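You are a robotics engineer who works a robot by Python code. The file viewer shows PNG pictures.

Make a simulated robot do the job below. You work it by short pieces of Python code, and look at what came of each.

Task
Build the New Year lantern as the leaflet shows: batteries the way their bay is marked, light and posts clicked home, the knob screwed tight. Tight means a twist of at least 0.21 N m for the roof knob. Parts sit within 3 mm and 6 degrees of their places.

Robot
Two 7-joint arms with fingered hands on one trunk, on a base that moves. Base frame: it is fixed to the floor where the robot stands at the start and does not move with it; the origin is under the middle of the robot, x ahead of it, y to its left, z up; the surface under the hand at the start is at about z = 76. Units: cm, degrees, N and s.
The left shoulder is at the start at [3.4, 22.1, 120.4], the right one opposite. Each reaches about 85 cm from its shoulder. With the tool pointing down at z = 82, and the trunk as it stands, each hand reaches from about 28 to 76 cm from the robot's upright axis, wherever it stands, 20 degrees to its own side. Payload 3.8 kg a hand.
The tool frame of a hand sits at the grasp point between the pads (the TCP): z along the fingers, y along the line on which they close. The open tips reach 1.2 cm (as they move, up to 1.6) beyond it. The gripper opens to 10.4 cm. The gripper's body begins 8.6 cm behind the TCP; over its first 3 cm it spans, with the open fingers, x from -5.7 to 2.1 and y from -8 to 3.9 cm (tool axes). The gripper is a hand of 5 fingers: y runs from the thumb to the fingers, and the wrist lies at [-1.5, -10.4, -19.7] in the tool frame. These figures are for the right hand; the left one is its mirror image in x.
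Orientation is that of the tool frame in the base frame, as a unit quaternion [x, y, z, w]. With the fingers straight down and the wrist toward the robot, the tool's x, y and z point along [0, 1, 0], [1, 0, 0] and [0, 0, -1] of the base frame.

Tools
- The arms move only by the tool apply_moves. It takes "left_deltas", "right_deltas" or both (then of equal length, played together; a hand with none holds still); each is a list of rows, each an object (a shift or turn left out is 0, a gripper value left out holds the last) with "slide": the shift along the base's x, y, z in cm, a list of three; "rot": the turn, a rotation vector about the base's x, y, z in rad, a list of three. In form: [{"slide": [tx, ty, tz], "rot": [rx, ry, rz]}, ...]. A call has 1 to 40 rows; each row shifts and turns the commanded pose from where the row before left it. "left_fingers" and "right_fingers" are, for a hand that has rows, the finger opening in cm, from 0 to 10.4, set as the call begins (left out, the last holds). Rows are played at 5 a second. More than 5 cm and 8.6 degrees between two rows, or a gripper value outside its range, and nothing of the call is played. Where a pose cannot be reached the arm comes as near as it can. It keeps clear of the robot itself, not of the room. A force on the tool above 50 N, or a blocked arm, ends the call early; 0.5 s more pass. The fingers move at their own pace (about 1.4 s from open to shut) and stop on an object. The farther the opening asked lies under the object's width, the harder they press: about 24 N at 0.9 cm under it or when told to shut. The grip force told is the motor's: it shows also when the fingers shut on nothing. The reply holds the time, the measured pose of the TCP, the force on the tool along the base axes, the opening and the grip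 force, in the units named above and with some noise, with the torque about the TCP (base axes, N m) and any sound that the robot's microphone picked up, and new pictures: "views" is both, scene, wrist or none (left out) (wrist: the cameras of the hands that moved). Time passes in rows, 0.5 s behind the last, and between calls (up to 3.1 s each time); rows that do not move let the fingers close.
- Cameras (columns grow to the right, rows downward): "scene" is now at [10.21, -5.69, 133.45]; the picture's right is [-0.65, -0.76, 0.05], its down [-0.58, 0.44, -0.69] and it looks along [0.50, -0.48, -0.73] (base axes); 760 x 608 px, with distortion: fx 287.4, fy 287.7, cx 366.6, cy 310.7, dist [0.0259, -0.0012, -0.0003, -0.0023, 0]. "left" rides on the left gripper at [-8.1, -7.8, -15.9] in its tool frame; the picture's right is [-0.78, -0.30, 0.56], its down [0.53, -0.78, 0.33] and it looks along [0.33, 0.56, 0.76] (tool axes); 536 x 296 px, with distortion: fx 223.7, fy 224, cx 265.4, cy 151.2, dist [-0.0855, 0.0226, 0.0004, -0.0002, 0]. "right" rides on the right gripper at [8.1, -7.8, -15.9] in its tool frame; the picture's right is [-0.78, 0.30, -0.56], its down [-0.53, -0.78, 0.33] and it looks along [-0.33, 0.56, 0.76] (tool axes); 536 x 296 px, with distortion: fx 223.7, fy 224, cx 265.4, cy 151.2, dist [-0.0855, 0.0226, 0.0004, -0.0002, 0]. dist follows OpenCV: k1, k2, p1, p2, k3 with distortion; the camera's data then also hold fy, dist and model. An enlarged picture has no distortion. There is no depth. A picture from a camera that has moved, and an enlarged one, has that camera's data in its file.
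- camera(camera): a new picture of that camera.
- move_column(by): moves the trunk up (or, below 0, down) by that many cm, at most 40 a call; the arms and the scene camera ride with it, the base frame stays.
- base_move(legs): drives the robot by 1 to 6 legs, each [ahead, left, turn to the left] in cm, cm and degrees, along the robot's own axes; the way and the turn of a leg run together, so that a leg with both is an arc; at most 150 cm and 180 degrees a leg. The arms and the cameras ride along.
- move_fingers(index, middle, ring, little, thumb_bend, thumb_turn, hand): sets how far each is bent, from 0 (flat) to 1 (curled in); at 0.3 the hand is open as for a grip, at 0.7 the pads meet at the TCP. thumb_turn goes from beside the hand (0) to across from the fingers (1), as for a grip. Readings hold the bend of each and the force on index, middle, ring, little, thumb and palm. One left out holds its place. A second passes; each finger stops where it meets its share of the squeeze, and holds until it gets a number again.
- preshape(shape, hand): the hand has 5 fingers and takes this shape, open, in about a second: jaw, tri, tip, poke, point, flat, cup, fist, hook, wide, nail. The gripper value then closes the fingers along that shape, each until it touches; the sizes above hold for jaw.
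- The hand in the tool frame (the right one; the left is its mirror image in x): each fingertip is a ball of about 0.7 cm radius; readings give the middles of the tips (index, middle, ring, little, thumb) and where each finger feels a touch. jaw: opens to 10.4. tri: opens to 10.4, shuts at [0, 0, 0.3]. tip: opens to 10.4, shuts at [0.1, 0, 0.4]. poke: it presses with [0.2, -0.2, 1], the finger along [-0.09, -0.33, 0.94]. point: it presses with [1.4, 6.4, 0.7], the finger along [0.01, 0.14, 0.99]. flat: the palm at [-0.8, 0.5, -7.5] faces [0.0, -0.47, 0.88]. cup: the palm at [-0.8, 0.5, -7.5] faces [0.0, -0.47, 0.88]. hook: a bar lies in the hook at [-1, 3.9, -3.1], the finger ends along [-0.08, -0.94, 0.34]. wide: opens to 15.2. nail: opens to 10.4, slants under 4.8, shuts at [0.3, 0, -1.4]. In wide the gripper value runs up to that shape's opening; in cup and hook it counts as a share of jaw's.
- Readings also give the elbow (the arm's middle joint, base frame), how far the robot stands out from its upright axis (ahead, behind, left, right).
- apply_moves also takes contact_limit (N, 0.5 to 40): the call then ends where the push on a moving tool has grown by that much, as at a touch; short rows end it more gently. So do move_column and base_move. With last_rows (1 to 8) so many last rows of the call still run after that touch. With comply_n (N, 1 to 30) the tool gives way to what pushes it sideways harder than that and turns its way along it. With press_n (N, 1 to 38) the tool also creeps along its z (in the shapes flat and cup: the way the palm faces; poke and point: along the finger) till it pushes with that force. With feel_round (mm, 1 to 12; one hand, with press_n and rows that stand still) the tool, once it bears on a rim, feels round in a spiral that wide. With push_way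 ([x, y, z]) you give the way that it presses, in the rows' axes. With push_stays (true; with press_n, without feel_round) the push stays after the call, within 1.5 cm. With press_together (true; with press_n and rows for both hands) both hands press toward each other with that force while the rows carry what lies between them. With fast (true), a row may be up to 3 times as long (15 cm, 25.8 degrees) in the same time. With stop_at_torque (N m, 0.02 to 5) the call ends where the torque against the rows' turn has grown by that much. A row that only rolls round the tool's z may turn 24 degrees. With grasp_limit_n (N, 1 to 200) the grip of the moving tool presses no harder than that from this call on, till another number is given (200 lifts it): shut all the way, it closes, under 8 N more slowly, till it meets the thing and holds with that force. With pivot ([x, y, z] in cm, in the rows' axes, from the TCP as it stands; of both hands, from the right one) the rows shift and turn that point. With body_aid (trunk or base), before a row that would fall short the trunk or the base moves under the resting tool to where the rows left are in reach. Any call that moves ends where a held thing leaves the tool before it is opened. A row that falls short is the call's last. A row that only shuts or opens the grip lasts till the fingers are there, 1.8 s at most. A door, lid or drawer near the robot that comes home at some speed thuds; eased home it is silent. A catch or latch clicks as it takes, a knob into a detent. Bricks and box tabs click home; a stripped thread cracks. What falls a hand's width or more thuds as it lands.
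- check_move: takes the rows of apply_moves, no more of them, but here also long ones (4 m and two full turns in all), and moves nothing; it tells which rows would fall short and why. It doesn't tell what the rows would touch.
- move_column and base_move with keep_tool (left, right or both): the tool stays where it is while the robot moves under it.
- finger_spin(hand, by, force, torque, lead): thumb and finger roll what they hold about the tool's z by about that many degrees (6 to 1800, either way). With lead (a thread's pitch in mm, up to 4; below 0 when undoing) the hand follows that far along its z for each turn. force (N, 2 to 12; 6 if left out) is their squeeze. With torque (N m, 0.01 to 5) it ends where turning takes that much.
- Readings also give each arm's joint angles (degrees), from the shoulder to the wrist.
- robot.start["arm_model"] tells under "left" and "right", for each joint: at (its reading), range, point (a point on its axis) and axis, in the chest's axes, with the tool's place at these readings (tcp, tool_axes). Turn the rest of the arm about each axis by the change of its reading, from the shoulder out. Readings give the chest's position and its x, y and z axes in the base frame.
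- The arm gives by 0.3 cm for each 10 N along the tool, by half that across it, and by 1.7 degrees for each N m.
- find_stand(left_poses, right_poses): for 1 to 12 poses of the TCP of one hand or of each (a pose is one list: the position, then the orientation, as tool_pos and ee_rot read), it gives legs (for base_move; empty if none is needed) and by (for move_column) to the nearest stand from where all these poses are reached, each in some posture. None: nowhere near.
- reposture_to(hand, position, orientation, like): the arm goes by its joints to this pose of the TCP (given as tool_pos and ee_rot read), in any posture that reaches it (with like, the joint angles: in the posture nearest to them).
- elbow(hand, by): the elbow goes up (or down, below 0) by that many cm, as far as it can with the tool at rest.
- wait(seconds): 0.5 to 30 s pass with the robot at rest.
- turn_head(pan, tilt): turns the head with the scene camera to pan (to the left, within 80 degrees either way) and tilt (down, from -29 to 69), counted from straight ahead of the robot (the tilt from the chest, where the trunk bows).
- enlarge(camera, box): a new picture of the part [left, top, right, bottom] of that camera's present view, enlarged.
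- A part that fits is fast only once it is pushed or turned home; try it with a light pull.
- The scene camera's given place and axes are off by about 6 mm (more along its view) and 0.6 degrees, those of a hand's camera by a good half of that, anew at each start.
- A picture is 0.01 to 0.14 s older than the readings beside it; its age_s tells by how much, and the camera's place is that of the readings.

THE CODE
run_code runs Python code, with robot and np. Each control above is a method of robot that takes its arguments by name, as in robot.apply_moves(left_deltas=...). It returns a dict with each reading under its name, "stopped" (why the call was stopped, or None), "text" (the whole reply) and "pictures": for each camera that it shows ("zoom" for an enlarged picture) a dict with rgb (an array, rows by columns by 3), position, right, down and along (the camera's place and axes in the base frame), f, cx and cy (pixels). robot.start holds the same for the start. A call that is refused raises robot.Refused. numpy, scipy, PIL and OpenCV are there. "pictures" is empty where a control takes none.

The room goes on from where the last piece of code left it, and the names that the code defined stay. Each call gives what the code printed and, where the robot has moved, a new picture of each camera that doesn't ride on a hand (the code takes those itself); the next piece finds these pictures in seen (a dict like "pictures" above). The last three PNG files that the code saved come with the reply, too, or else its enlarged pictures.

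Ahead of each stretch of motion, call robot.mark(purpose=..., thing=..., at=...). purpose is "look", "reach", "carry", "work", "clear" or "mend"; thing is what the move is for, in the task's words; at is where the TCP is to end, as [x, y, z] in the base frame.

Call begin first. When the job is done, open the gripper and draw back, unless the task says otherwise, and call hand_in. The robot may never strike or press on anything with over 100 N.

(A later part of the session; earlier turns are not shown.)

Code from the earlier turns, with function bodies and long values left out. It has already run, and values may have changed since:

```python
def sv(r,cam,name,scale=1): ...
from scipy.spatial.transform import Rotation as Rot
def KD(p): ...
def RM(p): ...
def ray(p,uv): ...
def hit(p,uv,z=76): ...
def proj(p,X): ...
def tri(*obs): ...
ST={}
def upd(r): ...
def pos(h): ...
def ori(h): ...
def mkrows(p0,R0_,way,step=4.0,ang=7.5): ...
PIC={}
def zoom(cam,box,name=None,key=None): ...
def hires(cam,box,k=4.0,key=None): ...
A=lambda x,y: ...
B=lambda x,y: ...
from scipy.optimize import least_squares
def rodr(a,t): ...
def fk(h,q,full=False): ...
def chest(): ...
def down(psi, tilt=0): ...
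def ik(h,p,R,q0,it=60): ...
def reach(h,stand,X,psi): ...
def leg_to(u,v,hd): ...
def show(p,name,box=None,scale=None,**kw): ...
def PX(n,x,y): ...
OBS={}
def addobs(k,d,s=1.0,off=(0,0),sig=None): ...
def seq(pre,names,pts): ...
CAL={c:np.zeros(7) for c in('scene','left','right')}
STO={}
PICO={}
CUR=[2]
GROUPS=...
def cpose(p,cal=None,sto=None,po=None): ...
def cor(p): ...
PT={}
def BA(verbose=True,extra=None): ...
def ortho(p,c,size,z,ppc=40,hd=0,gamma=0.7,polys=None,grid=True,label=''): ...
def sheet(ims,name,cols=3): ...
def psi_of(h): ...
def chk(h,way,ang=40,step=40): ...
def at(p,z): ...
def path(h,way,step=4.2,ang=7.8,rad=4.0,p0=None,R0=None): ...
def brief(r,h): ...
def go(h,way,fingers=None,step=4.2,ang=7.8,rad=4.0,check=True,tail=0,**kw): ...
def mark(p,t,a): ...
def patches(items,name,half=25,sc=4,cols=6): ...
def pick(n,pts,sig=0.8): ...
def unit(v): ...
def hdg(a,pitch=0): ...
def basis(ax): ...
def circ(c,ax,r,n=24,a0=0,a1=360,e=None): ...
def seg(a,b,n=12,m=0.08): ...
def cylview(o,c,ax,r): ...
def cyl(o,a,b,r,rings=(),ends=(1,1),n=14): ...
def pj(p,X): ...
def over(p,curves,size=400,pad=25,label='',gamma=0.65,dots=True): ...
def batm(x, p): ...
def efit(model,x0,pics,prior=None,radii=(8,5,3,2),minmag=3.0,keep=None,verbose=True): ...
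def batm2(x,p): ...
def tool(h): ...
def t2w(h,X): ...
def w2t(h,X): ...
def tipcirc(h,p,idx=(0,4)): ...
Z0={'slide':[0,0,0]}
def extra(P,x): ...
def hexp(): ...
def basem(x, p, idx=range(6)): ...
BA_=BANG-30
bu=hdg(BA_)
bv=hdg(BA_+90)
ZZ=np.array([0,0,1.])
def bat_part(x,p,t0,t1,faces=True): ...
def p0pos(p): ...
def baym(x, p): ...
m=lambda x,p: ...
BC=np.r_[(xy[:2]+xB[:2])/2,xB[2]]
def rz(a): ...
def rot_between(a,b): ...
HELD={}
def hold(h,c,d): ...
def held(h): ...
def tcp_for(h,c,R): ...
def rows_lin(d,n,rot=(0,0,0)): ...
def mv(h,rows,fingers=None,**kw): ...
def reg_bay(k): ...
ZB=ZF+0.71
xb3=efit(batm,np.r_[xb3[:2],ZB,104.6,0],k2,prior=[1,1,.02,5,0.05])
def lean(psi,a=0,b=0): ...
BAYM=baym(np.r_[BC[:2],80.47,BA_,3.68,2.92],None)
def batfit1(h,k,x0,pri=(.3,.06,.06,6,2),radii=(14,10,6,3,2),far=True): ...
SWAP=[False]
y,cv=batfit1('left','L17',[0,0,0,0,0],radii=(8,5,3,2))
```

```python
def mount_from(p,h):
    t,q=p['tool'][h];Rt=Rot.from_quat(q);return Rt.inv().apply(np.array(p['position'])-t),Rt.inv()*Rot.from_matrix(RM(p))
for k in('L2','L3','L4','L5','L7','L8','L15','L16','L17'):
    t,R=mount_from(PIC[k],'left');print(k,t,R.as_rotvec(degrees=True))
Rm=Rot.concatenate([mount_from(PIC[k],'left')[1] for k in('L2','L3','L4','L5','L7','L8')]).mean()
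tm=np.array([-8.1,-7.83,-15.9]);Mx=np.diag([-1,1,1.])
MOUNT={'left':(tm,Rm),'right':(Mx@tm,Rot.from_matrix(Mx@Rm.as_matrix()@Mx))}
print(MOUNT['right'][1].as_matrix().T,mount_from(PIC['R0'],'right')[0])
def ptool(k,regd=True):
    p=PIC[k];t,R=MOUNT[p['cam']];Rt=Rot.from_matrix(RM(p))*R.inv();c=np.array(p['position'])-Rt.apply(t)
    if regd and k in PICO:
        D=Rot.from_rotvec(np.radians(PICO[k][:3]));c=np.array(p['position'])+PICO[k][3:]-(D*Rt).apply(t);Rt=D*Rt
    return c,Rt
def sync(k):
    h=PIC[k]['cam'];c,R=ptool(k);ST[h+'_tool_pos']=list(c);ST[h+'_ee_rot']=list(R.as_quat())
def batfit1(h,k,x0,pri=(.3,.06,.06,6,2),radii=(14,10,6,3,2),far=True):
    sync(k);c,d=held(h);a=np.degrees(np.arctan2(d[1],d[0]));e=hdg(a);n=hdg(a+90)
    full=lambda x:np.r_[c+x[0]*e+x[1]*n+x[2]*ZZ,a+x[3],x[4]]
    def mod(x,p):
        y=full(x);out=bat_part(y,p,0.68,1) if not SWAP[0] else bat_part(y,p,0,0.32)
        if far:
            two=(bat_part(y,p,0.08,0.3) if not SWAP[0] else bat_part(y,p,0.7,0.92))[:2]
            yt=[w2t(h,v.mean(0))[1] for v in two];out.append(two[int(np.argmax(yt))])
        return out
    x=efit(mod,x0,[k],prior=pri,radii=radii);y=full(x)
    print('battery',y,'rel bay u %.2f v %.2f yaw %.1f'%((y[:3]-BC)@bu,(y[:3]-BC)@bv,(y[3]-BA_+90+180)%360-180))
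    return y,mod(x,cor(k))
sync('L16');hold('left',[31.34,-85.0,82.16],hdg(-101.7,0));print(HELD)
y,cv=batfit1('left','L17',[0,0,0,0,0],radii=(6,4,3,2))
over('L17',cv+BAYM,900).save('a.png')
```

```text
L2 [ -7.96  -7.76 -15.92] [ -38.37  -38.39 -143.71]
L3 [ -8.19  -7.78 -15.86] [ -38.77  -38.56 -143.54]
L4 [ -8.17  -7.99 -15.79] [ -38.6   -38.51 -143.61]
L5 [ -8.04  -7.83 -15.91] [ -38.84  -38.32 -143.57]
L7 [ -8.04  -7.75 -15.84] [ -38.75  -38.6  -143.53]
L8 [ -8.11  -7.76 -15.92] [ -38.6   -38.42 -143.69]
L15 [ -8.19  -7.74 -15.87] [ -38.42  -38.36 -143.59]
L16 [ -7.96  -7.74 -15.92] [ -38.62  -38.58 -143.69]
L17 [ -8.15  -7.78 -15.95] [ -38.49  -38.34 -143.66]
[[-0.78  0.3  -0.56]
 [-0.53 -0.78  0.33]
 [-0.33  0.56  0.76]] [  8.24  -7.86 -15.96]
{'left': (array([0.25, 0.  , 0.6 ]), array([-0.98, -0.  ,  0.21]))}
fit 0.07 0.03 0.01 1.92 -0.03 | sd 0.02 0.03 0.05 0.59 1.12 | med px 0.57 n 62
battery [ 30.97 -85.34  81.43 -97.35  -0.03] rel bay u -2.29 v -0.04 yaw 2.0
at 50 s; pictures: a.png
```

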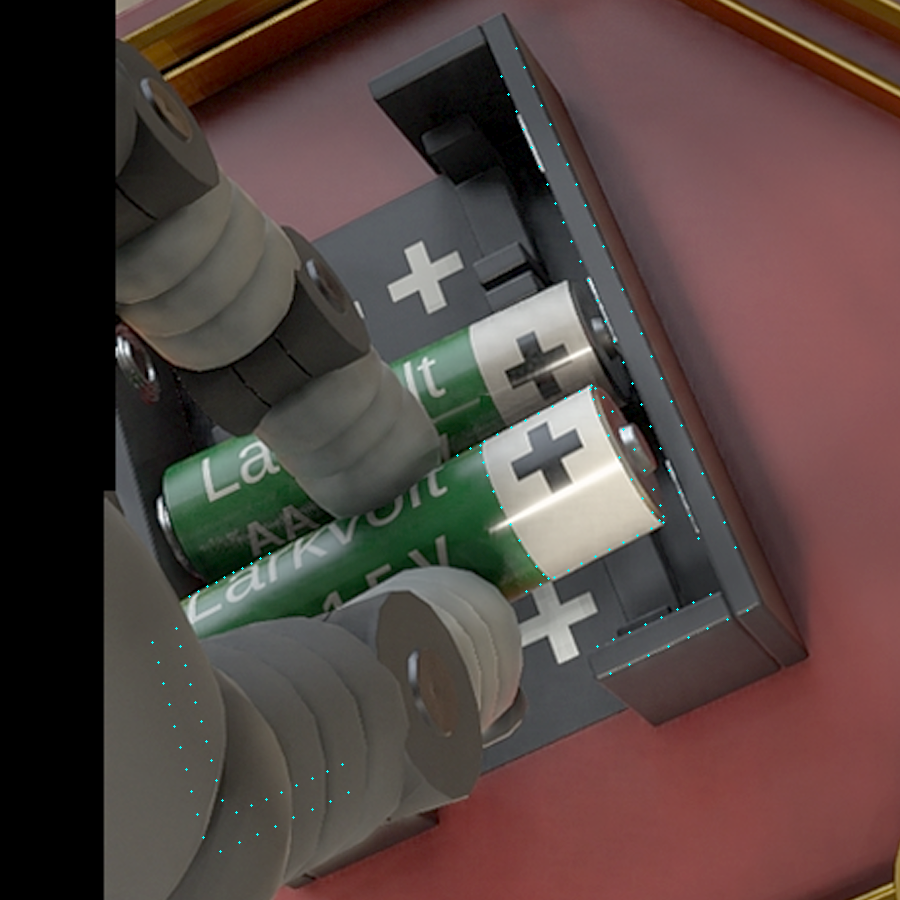

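```python
rows=rows_lin(0.06*bu+0.06*bv-0.15*ZZ,1,(0,0,np.radians(-1)))+rows_lin(-0.8*ZZ,5)+[Z0]
r=mv('left',rows,contact_limit=3);print(ST['left_touch'])
q=hires('left',[240,100,400,290],5,'L18');reg_bay('L18')
y,cv=batfit1('left','L18',[0.05,0.03,0,1,0],radii=(6,4,3,2))
over('L18',cv+BAYM,800).save('a.png')
```

```text
t 52.0 left pos [ 30.99 -85.31  81.16] psi -10.2 z [-0.04 -0.21 -0.98] F [0.9, -0.2, 0.6] T [-0.03, 0.01, -0.02] w 0.92 gf 9.7 ff [7.7, 0.0, 0.0, 0.1, 7.6, 0.1] | stopped: None
[[-0.12, 0.73, 0.52], None, None, None, [0.01, -0.54, 0.48]]
L18 offset [ 0. -0.]
fit 0.06 0.03 0.00 -1.16 1.71 | sd 0.02 0.03 0.05 0.52 0.96 | med px 0.49 n 59
battery [  31.03  -85.2    80.41 -101.4     1.71] rel bay u -2.24 v 0.11 yaw -2.0
at 52 s; pictures: scene, a.png
```

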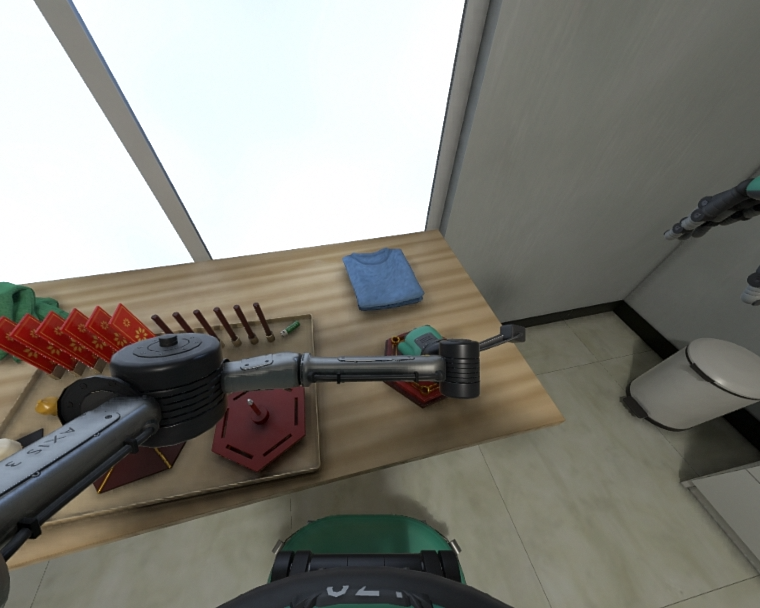

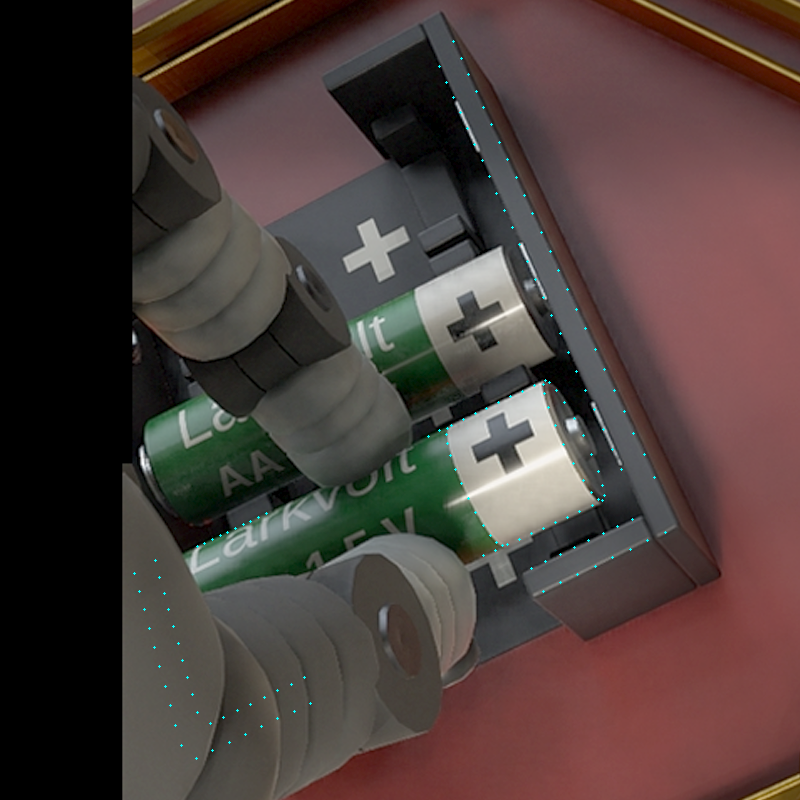

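```python
r=mv('left',[Z0,{'slide':[0,0,0.3]},{'slide':list(0.75*ZZ+0.15*bv)}],fingers=1.7)
q=hires('left',[240,100,400,290],5,'L19');reg_bay('L19');sync('L19')
hold('left',at(BC-2.2*bu,80.1),-bv)
y,cv=batfit1('left','L19',[0,0,0,0,0],radii=(10,6,4,3,2));print(w2t('left',y[:3]),pos('left'))
over('L19',cv+BAYM,800).save('a.png')
```

```text
t 53.7 left pos [ 30.92 -85.15  82.19] psi -10.2 z [-0.04 -0.21 -0.98] F [1.2, -0.3, 0.0] T [-0.04, -0.02, 0.03] w 1.74 gf 0.1 ff [0.0, 0.0, 0.0, 0.1, 0.0, 0.0] | stopped: None
L19 offset [ 0.06 -0.16]
fit -0.07 -0.01 0.01 -1.32 2.98 | sd 0.02 0.02 0.05 0.57 1.15 | med px 0.48 n 62
battery [  31.06  -85.23   80.11 -100.72    2.98] rel bay u -2.21 v 0.07 yaw -1.3
[0.26 0.06 1.99] [ 31.02 -85.07  82.1 ]
at 54 s; pictures: scene, a.png
```

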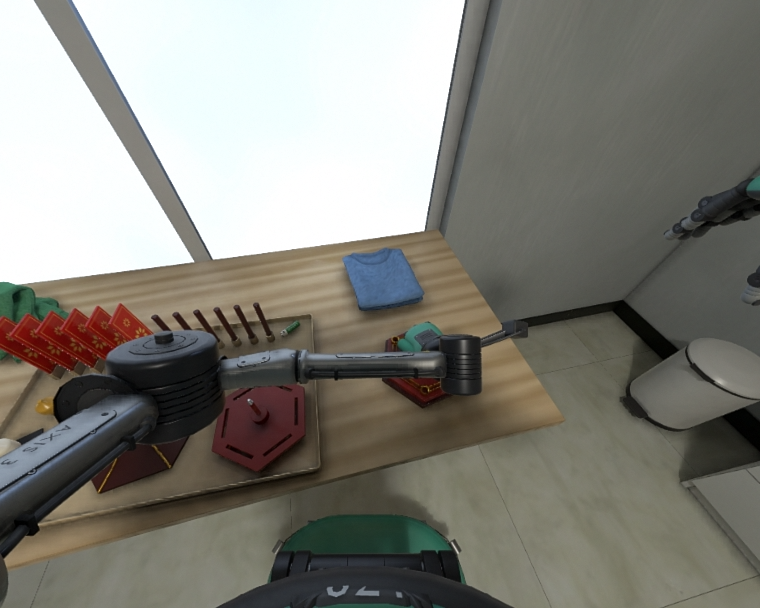

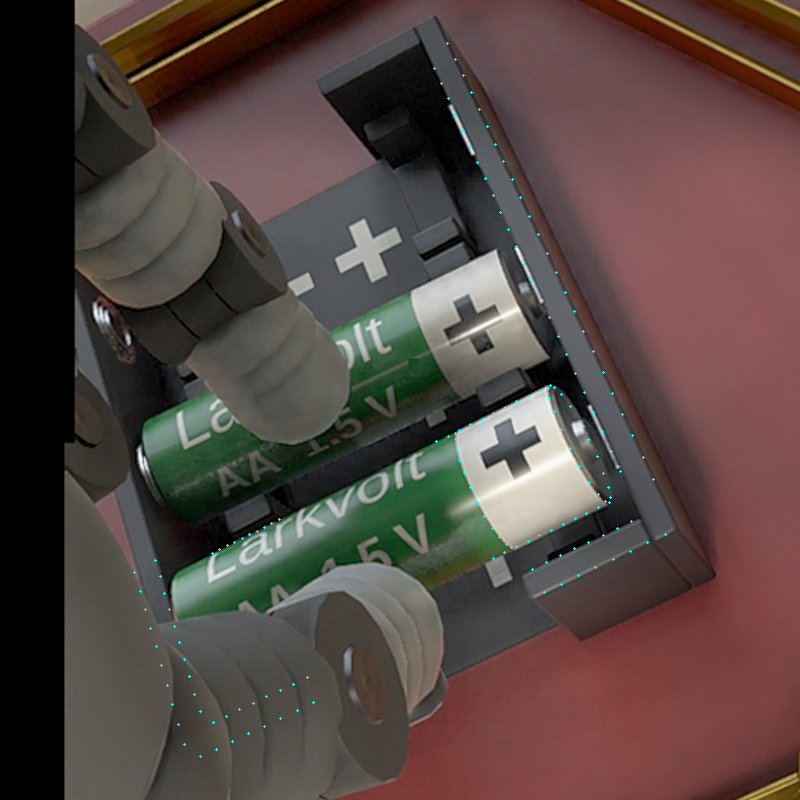

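```python
mark('work','second battery',at(BC-2.2*bu,80.9))
r=mv('left',[Z0]*8,fingers=0,grasp_limit_n=18,press_n=12,push_way=[0,0,-1]);print(ST['left_touch'],ST['left_fingertips'])
q=hires('left',[240,100,400,290],5,'L20');reg_bay('L20');sync('L20')
hold('left',at(BC-2.2*bu,79.7),-bv)
y,cv=batfit1('left','L20',[0,0,0,0,0],radii=(10,6,4,3,2),pri=(.1,.04,.3,3,2));print(w2t('left',y[:3]),pos('left'))
over('L20',cv+BAYM,800).save('a.png')
```

```text
t 56.4 left pos [ 30.98 -85.38  80.95] psi -10.2 z [-0.03 -0.21 -0.98] F [2.3, -2.8, 9.0] T [-0.05, -0.05, -0.03] w 0.01 gf 4.8 ff [0.0, 0.0, 0.1, 0.0, 0.0, 0.0] | stopped: None
   > heard: snap
[[-0.12, 0.73, 0.52], None, None, None, [0.01, -0.54, 0.48]] [[-0.17, 0.39, 0.44], [0.87, -0.34, -5.35], [2.47, -0.6, -6.23], [3.56, -0.75, -6.72], [0.23, -0.51, 0.14]]
L20 offset [-0.06 -0.02]
fit -0.02 -0.01 -0.08 -2.56 1.19 | sd 0.02 0.04 0.09 0.77 0.94 | med px 0.26 n 53
battery [  31.05  -85.29   79.62 -101.96    1.19] rel bay u -2.21 v 0.02 yaw -2.6
[0.4  0.01 1.36] [ 31.01 -85.38  81.03]
at 56 s; pictures: scene, a.png
```

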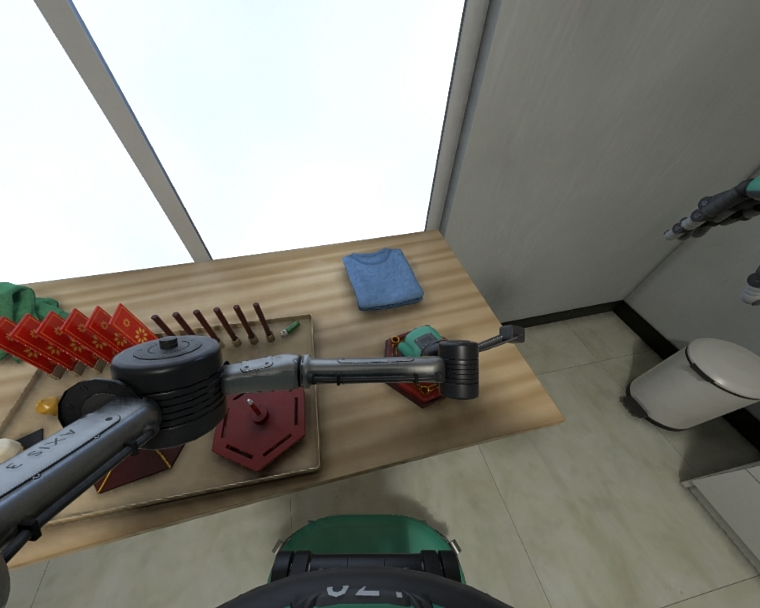

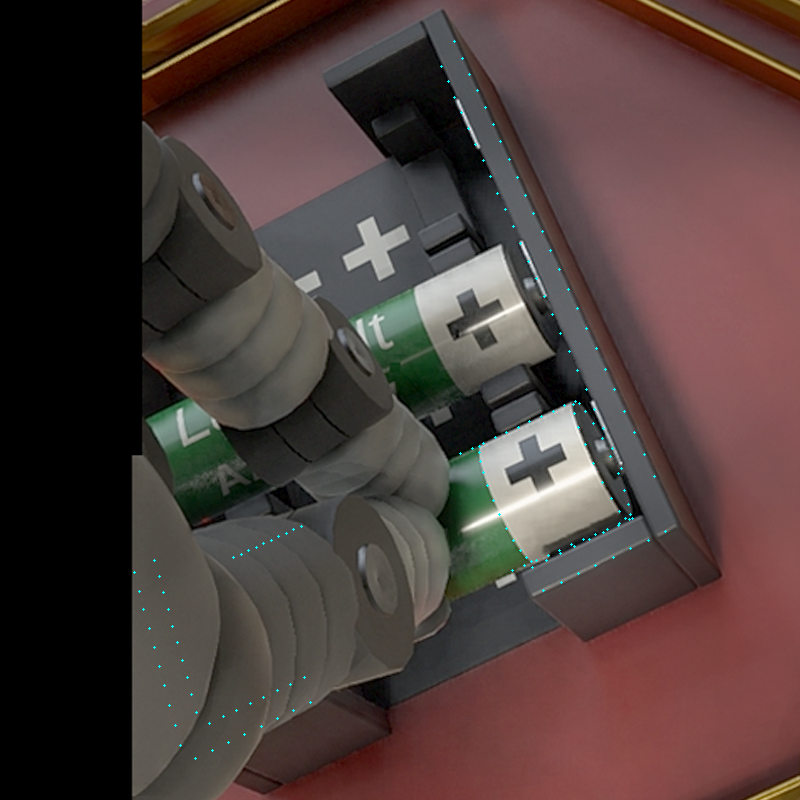

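```python
def go2(wl,wr,dl=0,dr=0,fl=None,fr=None,rad=6,**kw):
    a=[Z0]*dl+path('left',wl,rad=rad);b=[Z0]*dr+path('right',wr,rad=rad);n=max(len(a),len(b));a+=[Z0]*(n-len(a));b+=[Z0]*(n-len(b));assert n<=40,n
    t=robot.check_move(left_deltas=a,right_deltas=b)['text'].split('\n')[0]
    if 'every row' not in t: print('NOT MOVED',t);raise SystemExit
    if fl is not None:kw['left_fingers']=fl
    if fr is not None:kw['right_fingers']=fr
    r=upd(robot.apply_moves(left_deltas=a,right_deltas=b,**kw));brief(r,'left');brief(r,'right');return r
B3=xb3[:3].copy();LB=PT['bulbtop'];print(LB)
print('post6 in right tool',down(14.5).inv().apply(PT['post6']-B3))
mark('reach','third battery',at(B3,77.8))
r=upd(robot.preshape(shape='tip',hand='right'))
r=go2([(at(pos('left'),90),None),([50,-55,95],down(-25)),(at(LB,93)-[2,0,0],down(-15))],[([40,-98,104],down(-10)),(at(B3,95)+[0,-3,0],down(14.5)),(at(B3,86)+[0,-0.5,0],None)],dr=4,fl=5.5,fr=2.6,rad=8,grasp_limit_n=10)
print(ST['right_fingertips'])
q=hires('right',[40,0,400,296],5,'R21');c=cor('R21');show(c,'a.png',lines=[pj(c,v) for v in tipcirc('right',c)+batm(xb3,c)],pts=pj(c,[PT[k] for k in PT if k[:4] in('post','roof','ceil','stud')]))
q=hires('left',[200,0,536,296],5,'L21');c=cor('L21');show(c,'b.png',pts=pj(c,[PT[k] for k in PT if k[:3] in('pan','roo','lig','kno','bul','pos')]))
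p=hires('scene',[365,310,490,412],6,'S21');show(p,'c.png',scale=1.2)
```

```text
[ 57.14 -14.47  82.45]
post6 in right tool [  4.71   1.32 -11.79]
t 62.6 left pos [ 55.05 -14.24  92.38] psi -15.0 z [ 0.  0. -1.] F [-0.3, 0.4, 0.4] T [-0.01, -0.01, -0.01] w 5.49 gf 0.1 ff [0.0, 0.0, 0.0, 0.0, 0.1, 0.0] | stopped: None
t 62.6 right pos [ 57.74 -65.08  86.04] psi 14.3 z [-0.  0. -1.] F [0.6, -0.2, 1.1] T [-0.02, -0.03, 0.02] w 2.32 gf 0.0 ff [0.0, 0.0, 0.0, 0.1, 0.1, 0.0] | stopped: None
[[-0.05, 1.99, 0.4], [-0.87, -0.45, -4.79], [-2.51, -0.74, -5.52], [-3.69, -0.92, -6.19], [0.04, -2.05, 0.3]]
a.png box [0, 0, 1968, 1606] scale 0.610
b.png box [0, 0, 1831, 1606] scale 0.623
c.png box [0, 0, 760, 613] scale 1.200
at 63 s; pictures: scene, a.png, b.png, c.png
```

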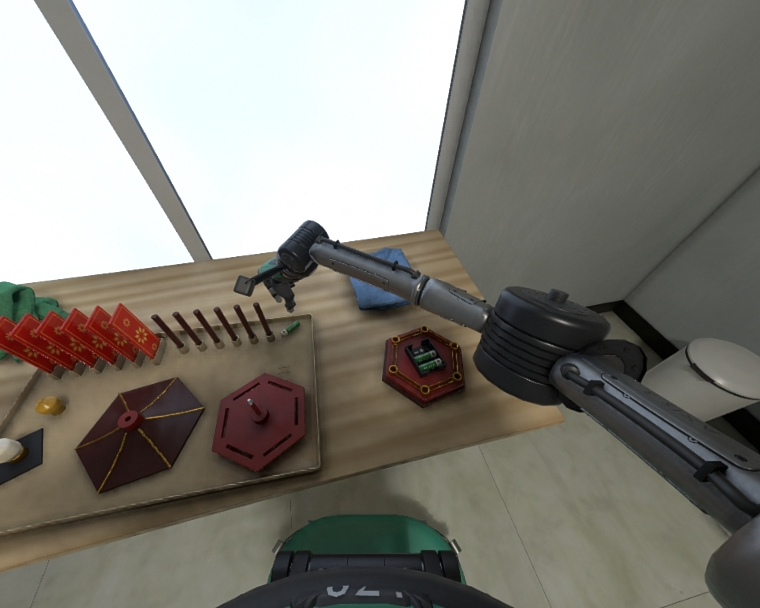

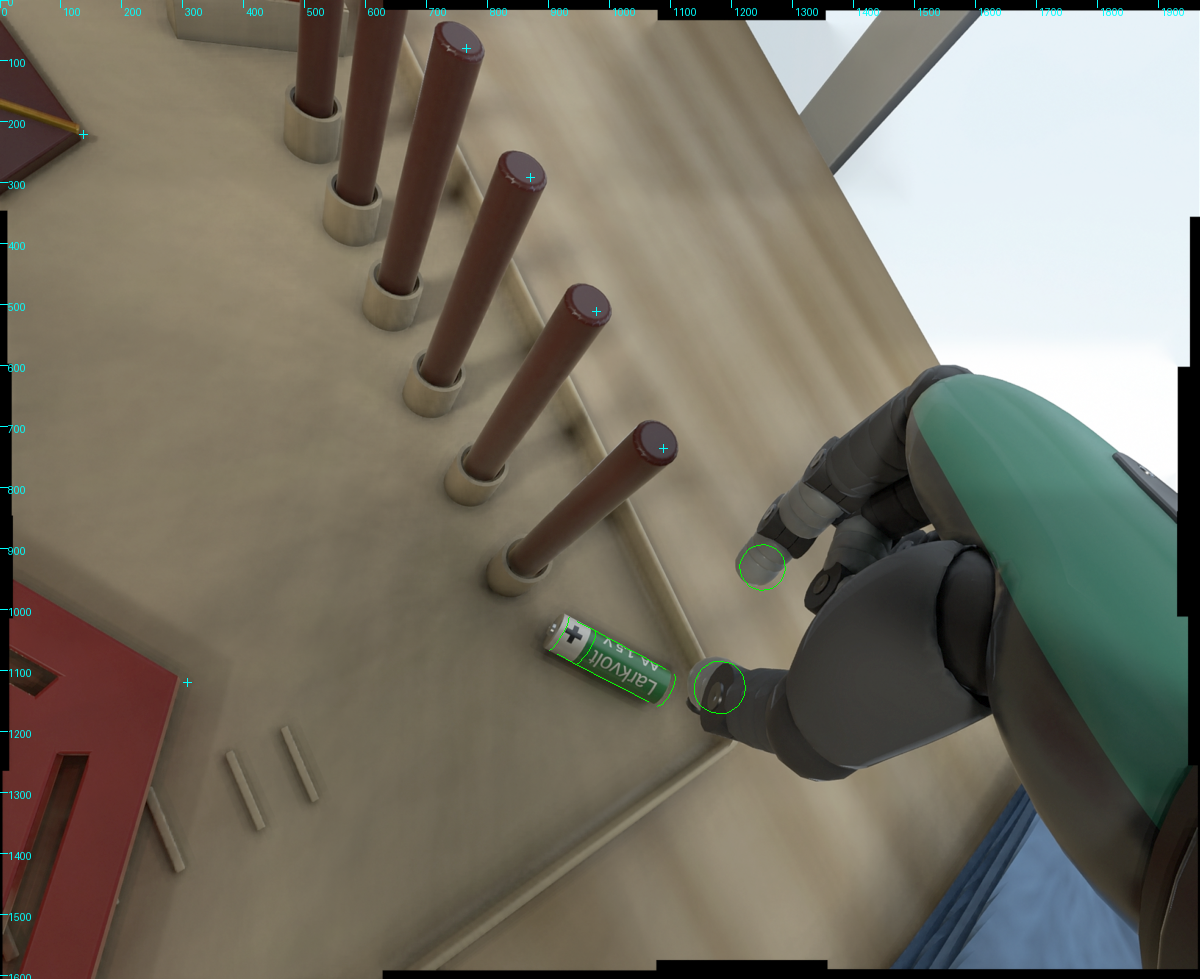

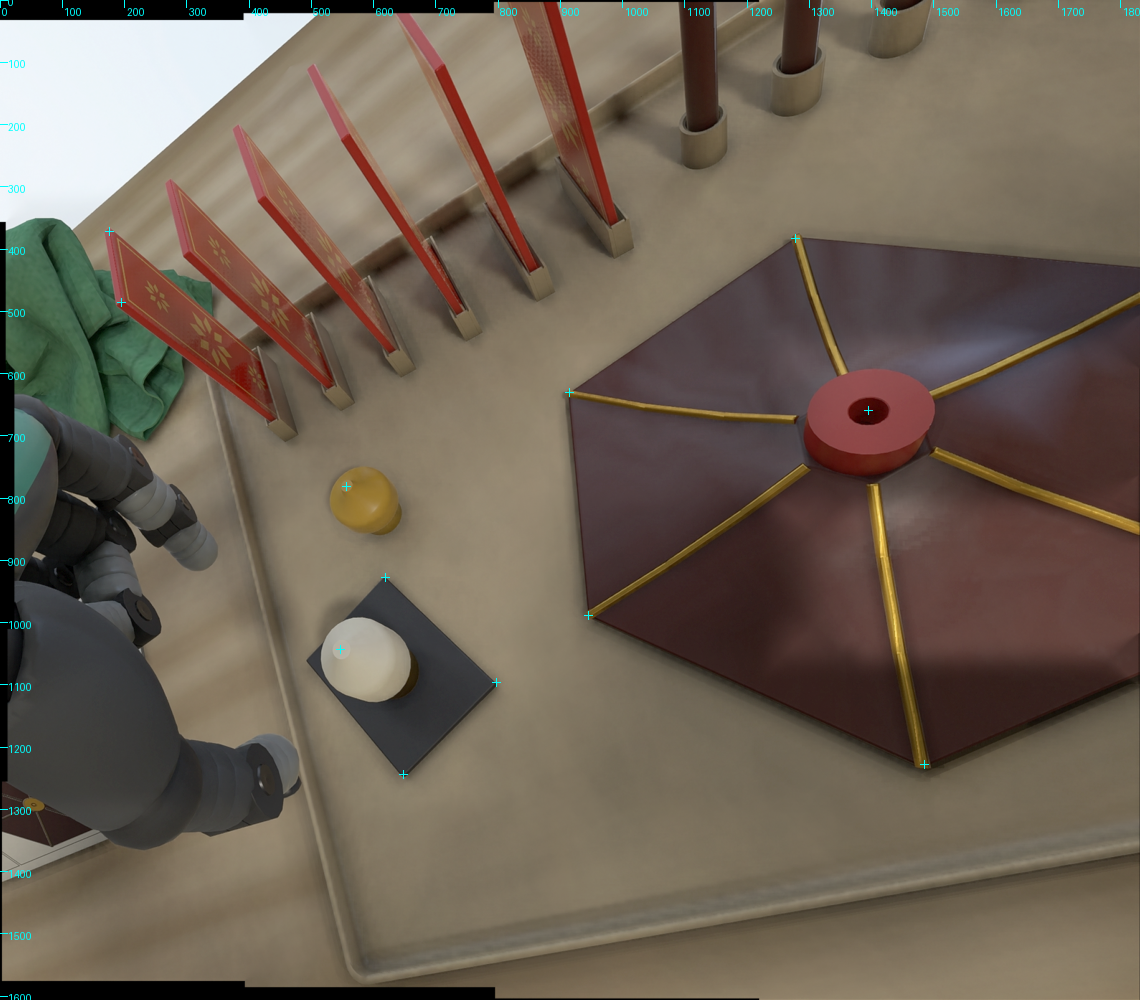

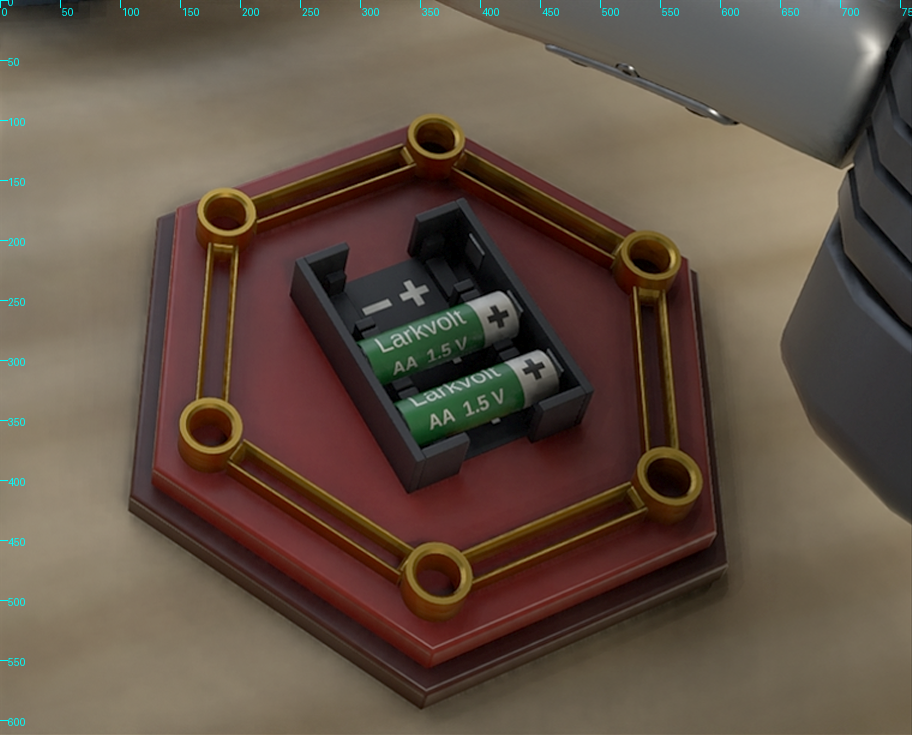

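```python
addobs('R21',{'post3':(460,40),'post4':(523,170),'post5':(588,303),'post6':(657,440),'ceilB':(178,678),'roofC':(80,132)},1200/1968)
addobs('L21',{'roofhole':(868,411),'lightA':(403,774),'lightB':(497,682),'lightC':(385,577),'roofA':(588,615),'roofB':(568,393),'roofC':(796,238),'roofF':(922,765),'bulbtop':(340,650),'pan1n':(122,302),'pan1f':(109,231)},1000/1606)
import inspect
def BA(verbose=True,extra=None):
    pics=sorted({k for k,f in OBS});cnt={}
    for k,f in OBS: cnt[f]=cnt.get(f,0)+1
    fs=sorted(f for f in cnt if cnt[f]>=2);fi={f:i for i,f in enumerate(fs)}
    for f in fs:
        if f not in PT: PT[f]=tri(*[(cor(k),OBS[(k,g)][0]) for k,g in OBS if g==f])[0]
    stands=sorted({PIC[k].get('stand',CUR[0]) for k in pics}-{CUR[0]});cams=list(CAL)
    by={k:[(fi[f],*OBS[(k,f)]) for kk,f in OBS if kk==k and f in fi] for k in pics}
    by={k:(np.array([a[0] for a in v],int),np.array([a[1] for a in v]).reshape(-1,2),np.array([a[2] for a in v])) for k,v in by.items()}
    x0=np.concatenate([CAL[c] for c in cams]+[STO.get(s,np.zeros(3)) for s in stands]+[PICO.get(k,np.zeros(6)) for k in pics]+[PT[f] for f in fs])
    n1=21;n2=n1+3*len(stands);n3=n2+6*len(pics)
    pri=np.r_[[.4,.4,.4,.4,.4,.7,.15],[.25,.25,.25,.25,.25,.5,.15]*2,[.3,.3,.3]*len(stands),[.06,.06,.06,.06,.06,.06]*len(pics)]
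    def res(x,det=False):
        X=x[n3:].reshape(-1,3);out=[];dd={}
        for j,k in enumerate(pics):
            p=PIC[k];ci=cams.index(p['cam']);s=p.get('stand',CUR[0])
            o,R,f=cpose(p,x[7*ci:7*ci+7],x[n1+3*stands.index(s):][:3] if s in stands else None,x[n2+6*j:][:6])
            idx,uv,sg=by[k];c=(X[idx]-o)@R;e=c[:,:2]/c[:,2:]*f+[p['cx'],p['cy']]-uv
            dd[k]=e;out.append((e/sg[:,None]).ravel())
        if det:return dd
        for g in GROUPS:
            z=X[[fi[f] for f in g if f in fi],2];out.append((z-z.mean())/0.03)
        if extra: out.append(extra(lambda f:X[fi[f]],x))
        out.append(x[:n3]/pri);return np.concatenate(out)
    s=least_squares(res,x0,loss='soft_l1',f_scale=1.5,max_nfev=30);x=s.x
    sd=np.sqrt(np.diag(np.linalg.pinv(s.jac.T@s.jac)))
    for i,c in enumerate(cams): CAL[c]=x[7*i:7*i+7]
    for i,t in enumerate(stands): STO[t]=x[n1+3*i:][:3]
    for j,k in enumerate(pics): PICO[k]=x[n2+6*j:][:6]
    for f in fs: PT[f]=x[n3+3*fi[f]:][:3]
    if verbose:
        for i,c in enumerate(cams): print(c,CAL[c],'sd',sd[7*i:7*i+7])
        dd=res(x,True)
        for k in pics:
            e=np.linalg.norm(dd[k],axis=1);print(k,'rms %.1f'%np.sqrt((e**2).mean()),'off',PICO[k],[(fs[i],round(float(v),1)) for i,v,g in zip(by[k][0],e,by[k][2]) if v>2.5*g])
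    return {f:sd[n3+3*fi[f]:][:3] for f in fs}
sd=BA(extra=extra);print(hexp(),PT['post6'])
xb3=efit(batm,np.r_[xb3[:2],ZB,104.6,0],['R21','L15','L3'],prior=[1,1,.02,5,0.05]);sync('R21')
sheet([ortho(k,xb3,10,77.55,50,hd=14.5,label=k) for k in('R21','L15')],'a.png',2)
```

```text
scene [ 0.22 -0.09  0.12  0.11 -0.82  0.75  0.06] sd [0.1  0.07 0.06 0.09 0.12 0.14 0.14]
left [ 0.21  0.    0.02  0.16 -0.13 -0.81 -0.02] sd [0.09 0.07 0.07 0.06 0.07 0.1  0.13]
right [ 0.13 -0.22  0.14  0.05  0.26 -0.39 -0.07] sd [0.13 0.14 0.09 0.1  0.09 0.11 0.15]
C0 rms 1.4 off [ 0.04 -0.01  0.    0.01 -0.   -0.02] []
L15 rms 0.3 off [ 0.    0.    0.01 -0.02  0.02  0.  ] []
L2 rms 1.8 off [-0.   -0.03  0.02  0.01  0.01  0.04] []
L21 rms 0.8 off [-0.01  0.01  0.02 -0.   -0.    0.01] []
L3 rms 0.9 off [ 0.   -0.01 -0.03  0.02 -0.01 -0.03] []
L4 rms 1.1 off [-0.01 -0.04 -0.03  0.05  0.02  0.03] []
L5 rms 0.6 off [ 0.02  0.02 -0.02 -0.09  0.01 -0.07] []
L7 rms 0.9 off [-0.01  0.    0.02 -0.01 -0.    0.01] []
R0 rms 2.4 off [ 0.    0.01  0.   -0.01  0.03  0.01] [('knobtop', 7.0)]
R21 rms 1.0 off [ 0.01 -0.01 -0.    0.01 -0.04 -0.  ] []
S1 rms 1.2 off [ 0.   -0.   -0.01 -0.01 -0.03 -0.  ] []
S2 rms 2.0 off [-0.   -0.   -0.03 -0.01 -0.    0.01] []
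S3 rms 1.7 off [ 0.   -0.01  0.02  0.03  0.    0.02] []
S4 rms 0.7 off [-0.03  0.01  0.01  0.    0.   -0.01] []
S7 rms 0.4 off [ 0.    0.    0.01 -0.    0.01  0.  ] []
(array([ 33.25, -85.71,  79.62]), np.float64(7.505475560874112), np.float64(20.48899941068507)) [ 57.71 -59.77  88.93]
fit 57.60 -64.65 77.10 104.46 0.00 | sd 0.01 0.01 0.02 0.31 0.05 | med px 0.75 n 192
at 63 s; pictures: a.png
```

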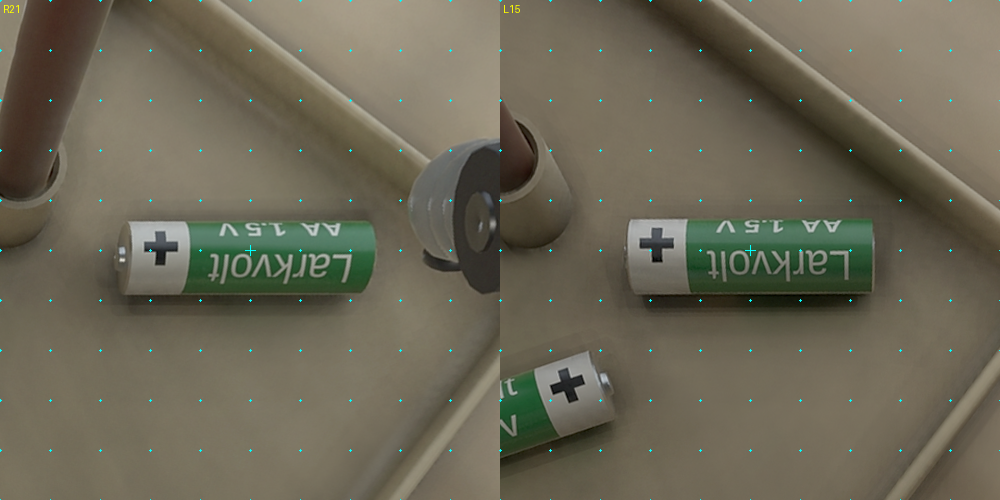

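```python
G3=at(xb3,77.8);Rg=down(xb3[3]-90)
r=go('right',[(G3+[0,0,1.0],Rg)],step=2.5,contact_limit=5)
q=hires('right',[120,110,300,290],5,'R22');sync('R22');print(pos('right'))
x=efit(batm,xb3,['R22'],prior=[1,1,.02,5,0.05],radii=(12,8,5,3,2));print(w2t('right',x[:3]))
c=cor('R22');show(c,'a.png',lines=[pj(c,v) for v in tipcirc('right',c)+batm(x,c)],scale=0.8)
```

```text
t 65.8 right pos [ 57.6  -64.62  78.77] psi 14.9 z [ 0. -0. -1.] F [-0.1, 0.6, 0.8] T [0.0, -0.02, 0.01] w 2.32 gf 0.0 ff [0.0, 0.1, 0.0, 0.0, 0.0, 0.0] | stopped: None
[ 57.51 -64.78  78.77]
fit 57.43 -64.80 77.10 104.38 0.00 | sd 0.02 0.01 0.02 0.40 0.05 | med px 0.28 n 57
[ 0.01 -0.08  1.67]
a.png box [0, 0, 976, 950] scale 0.800
at 66 s; pictures: scene, a.png
```

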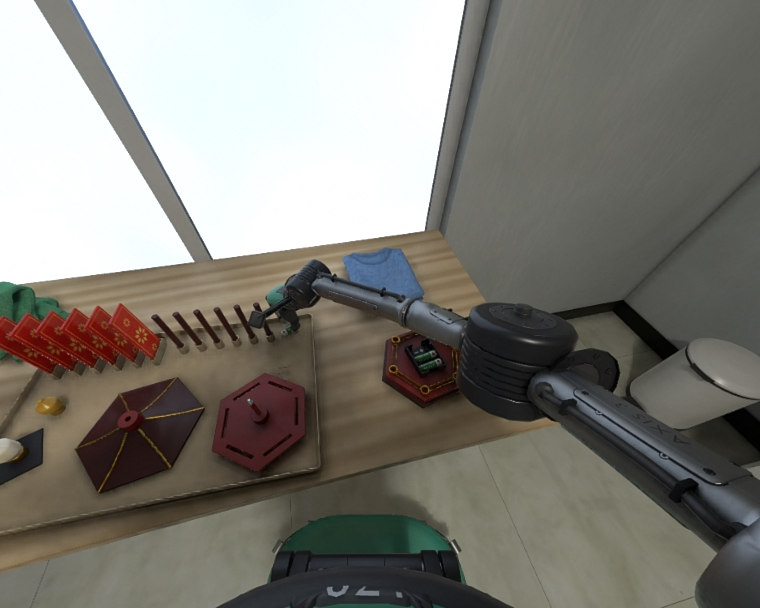

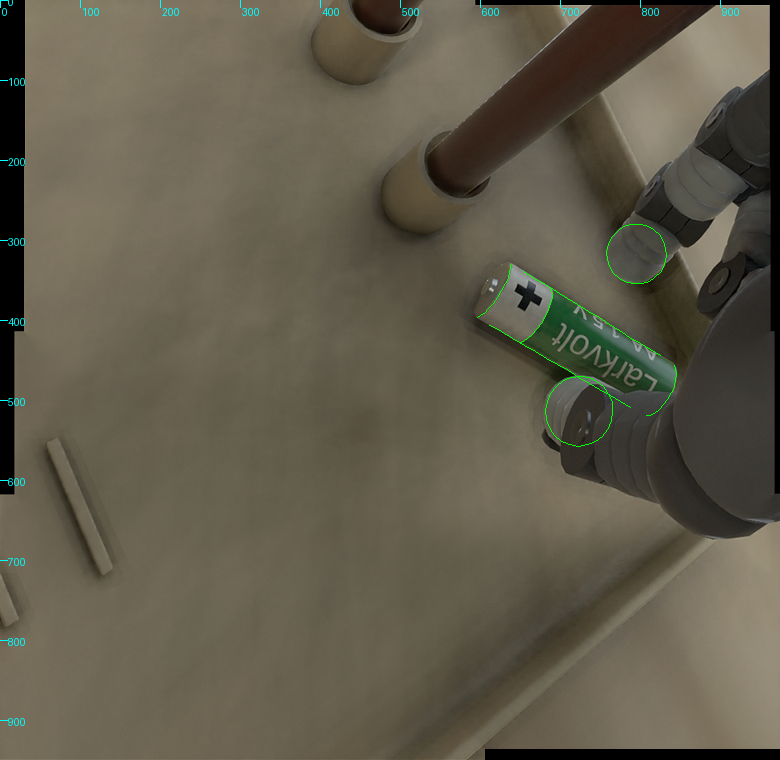

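```python
r=mv('right',rows_lin([0,0,-0.97],3),contact_limit=3)
r=mv('right',[Z0]*3,fingers=0,grasp_limit_n=10);print(ST['right_touch'],ST['right_fingertips'])
q=hires('right',[120,110,300,290],5,'R23');sync('R23');print(pos('right'))
ty=(ST['right_touch'][0][1]+ST['right_touch'][4][1])/2
hold('right',at(t2w('right',[0.0,ty,0.7]),ZB),hdg(104.4));print(HELD['right'])
y,cv=batfit1('right','R23',[0,0,0,0,0],radii=(10,6,4,3,2),pri=(.2,.1,.03,5,1));over('R23',cv,600).save('a.png')
assert 0.6<ST['right_grip_width']<1.3
hold('right',y[:3],hdg(y[3]))
slot=BC+2.2*bu+0.04*bv;Rt=rot_between(held('right')[1],-bv)*ori('right')
mark('carry','third battery',at(slot,81.2))
r=go('right',[(at(pos('right'),84)+[-0.5,-1.5,0],None),([48,-76,87],down(70)),(at(slot,87),Rt),(tcp_for('right',at(slot,82.0),Rt),None)],rad=4);print(ST['right_touch'],ST['right_joint angles'])
q=hires('right',[120,100,300,290],5,'R24');p=hires('scene',[365,310,490,412],6,'S24')
c=cor('R24');show(c,'b.png',lines=[pj(c,v) for v in tipcirc('right',c)+BAYM],scale=0.9);show(p,'c.png',scale=1.2)
```

```text
t 66.8 right pos [ 57.64 -64.74  77.77] psi 14.9 z [ 0.  0. -1.] F [0.0, 0.1, 1.2] T [0.01, 0.0, -0.01] w 2.32 gf 0.1 ff [0.0, 0.1, 0.0, 0.0, 0.0, 0.0] | stopped: None
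t 68.5 right pos [ 57.65 -64.77  77.8 ] psi 14.9 z [ 0. -0. -1.] F [-0.5, -0.5, 0.6] T [0.02, 0.04, 0.04] w 0.93 gf 10.4 ff [8.6, 0.0, 0.0, 0.0, 8.5, 0.1] | stopped: None
[[0.07, 0.66, 0.5], None, None, None, [0.04, -0.65, 0.48]] [[0.13, 1.07, 0.44], [-0.75, -0.26, -5.45], [-2.4, -0.72, -6.27], [-3.62, -0.7, -6.75], [0.03, -1.18, 0.3]]
[ 57.67 -64.8   77.75]
(array([-0.  ,  0.01,  0.66]), array([ 1.  ,  0.01, -0.  ]))
fit 0.06 -0.00 0.00 2.47 0.19 | sd 0.02 0.02 0.03 0.49 0.76 | med px 0.43 n 62
battery [ 57.66 -64.75  77.09 106.87   0.19] rel bay u 20.69 v 24.63 yaw -153.7
t 74.0 right pos [ 35.26 -85.8   82.61] psi 168.6 z [ 0.    0.01 -1.  ] F [-0.3, 0.8, -0.8] T [0.04, 0.0, -0.02] w 0.93 gf 10.2 ff [8.0, 0.0, 0.1, 0.0, 7.9, 0.1] | stopped: None
[[0.13, 0.72, 0.46], None, None, None, [-0.01, -0.7, 0.45]] [78.8, 11.7, -96.3, 51.8, 96.7, -107.7, -158.9]
b.png box [0, 0, 976, 1002] scale 0.900
c.png box [0, 0, 760, 613] scale 1.200
at 74 s; pictures: scene, a.png, b.png, c.png
```

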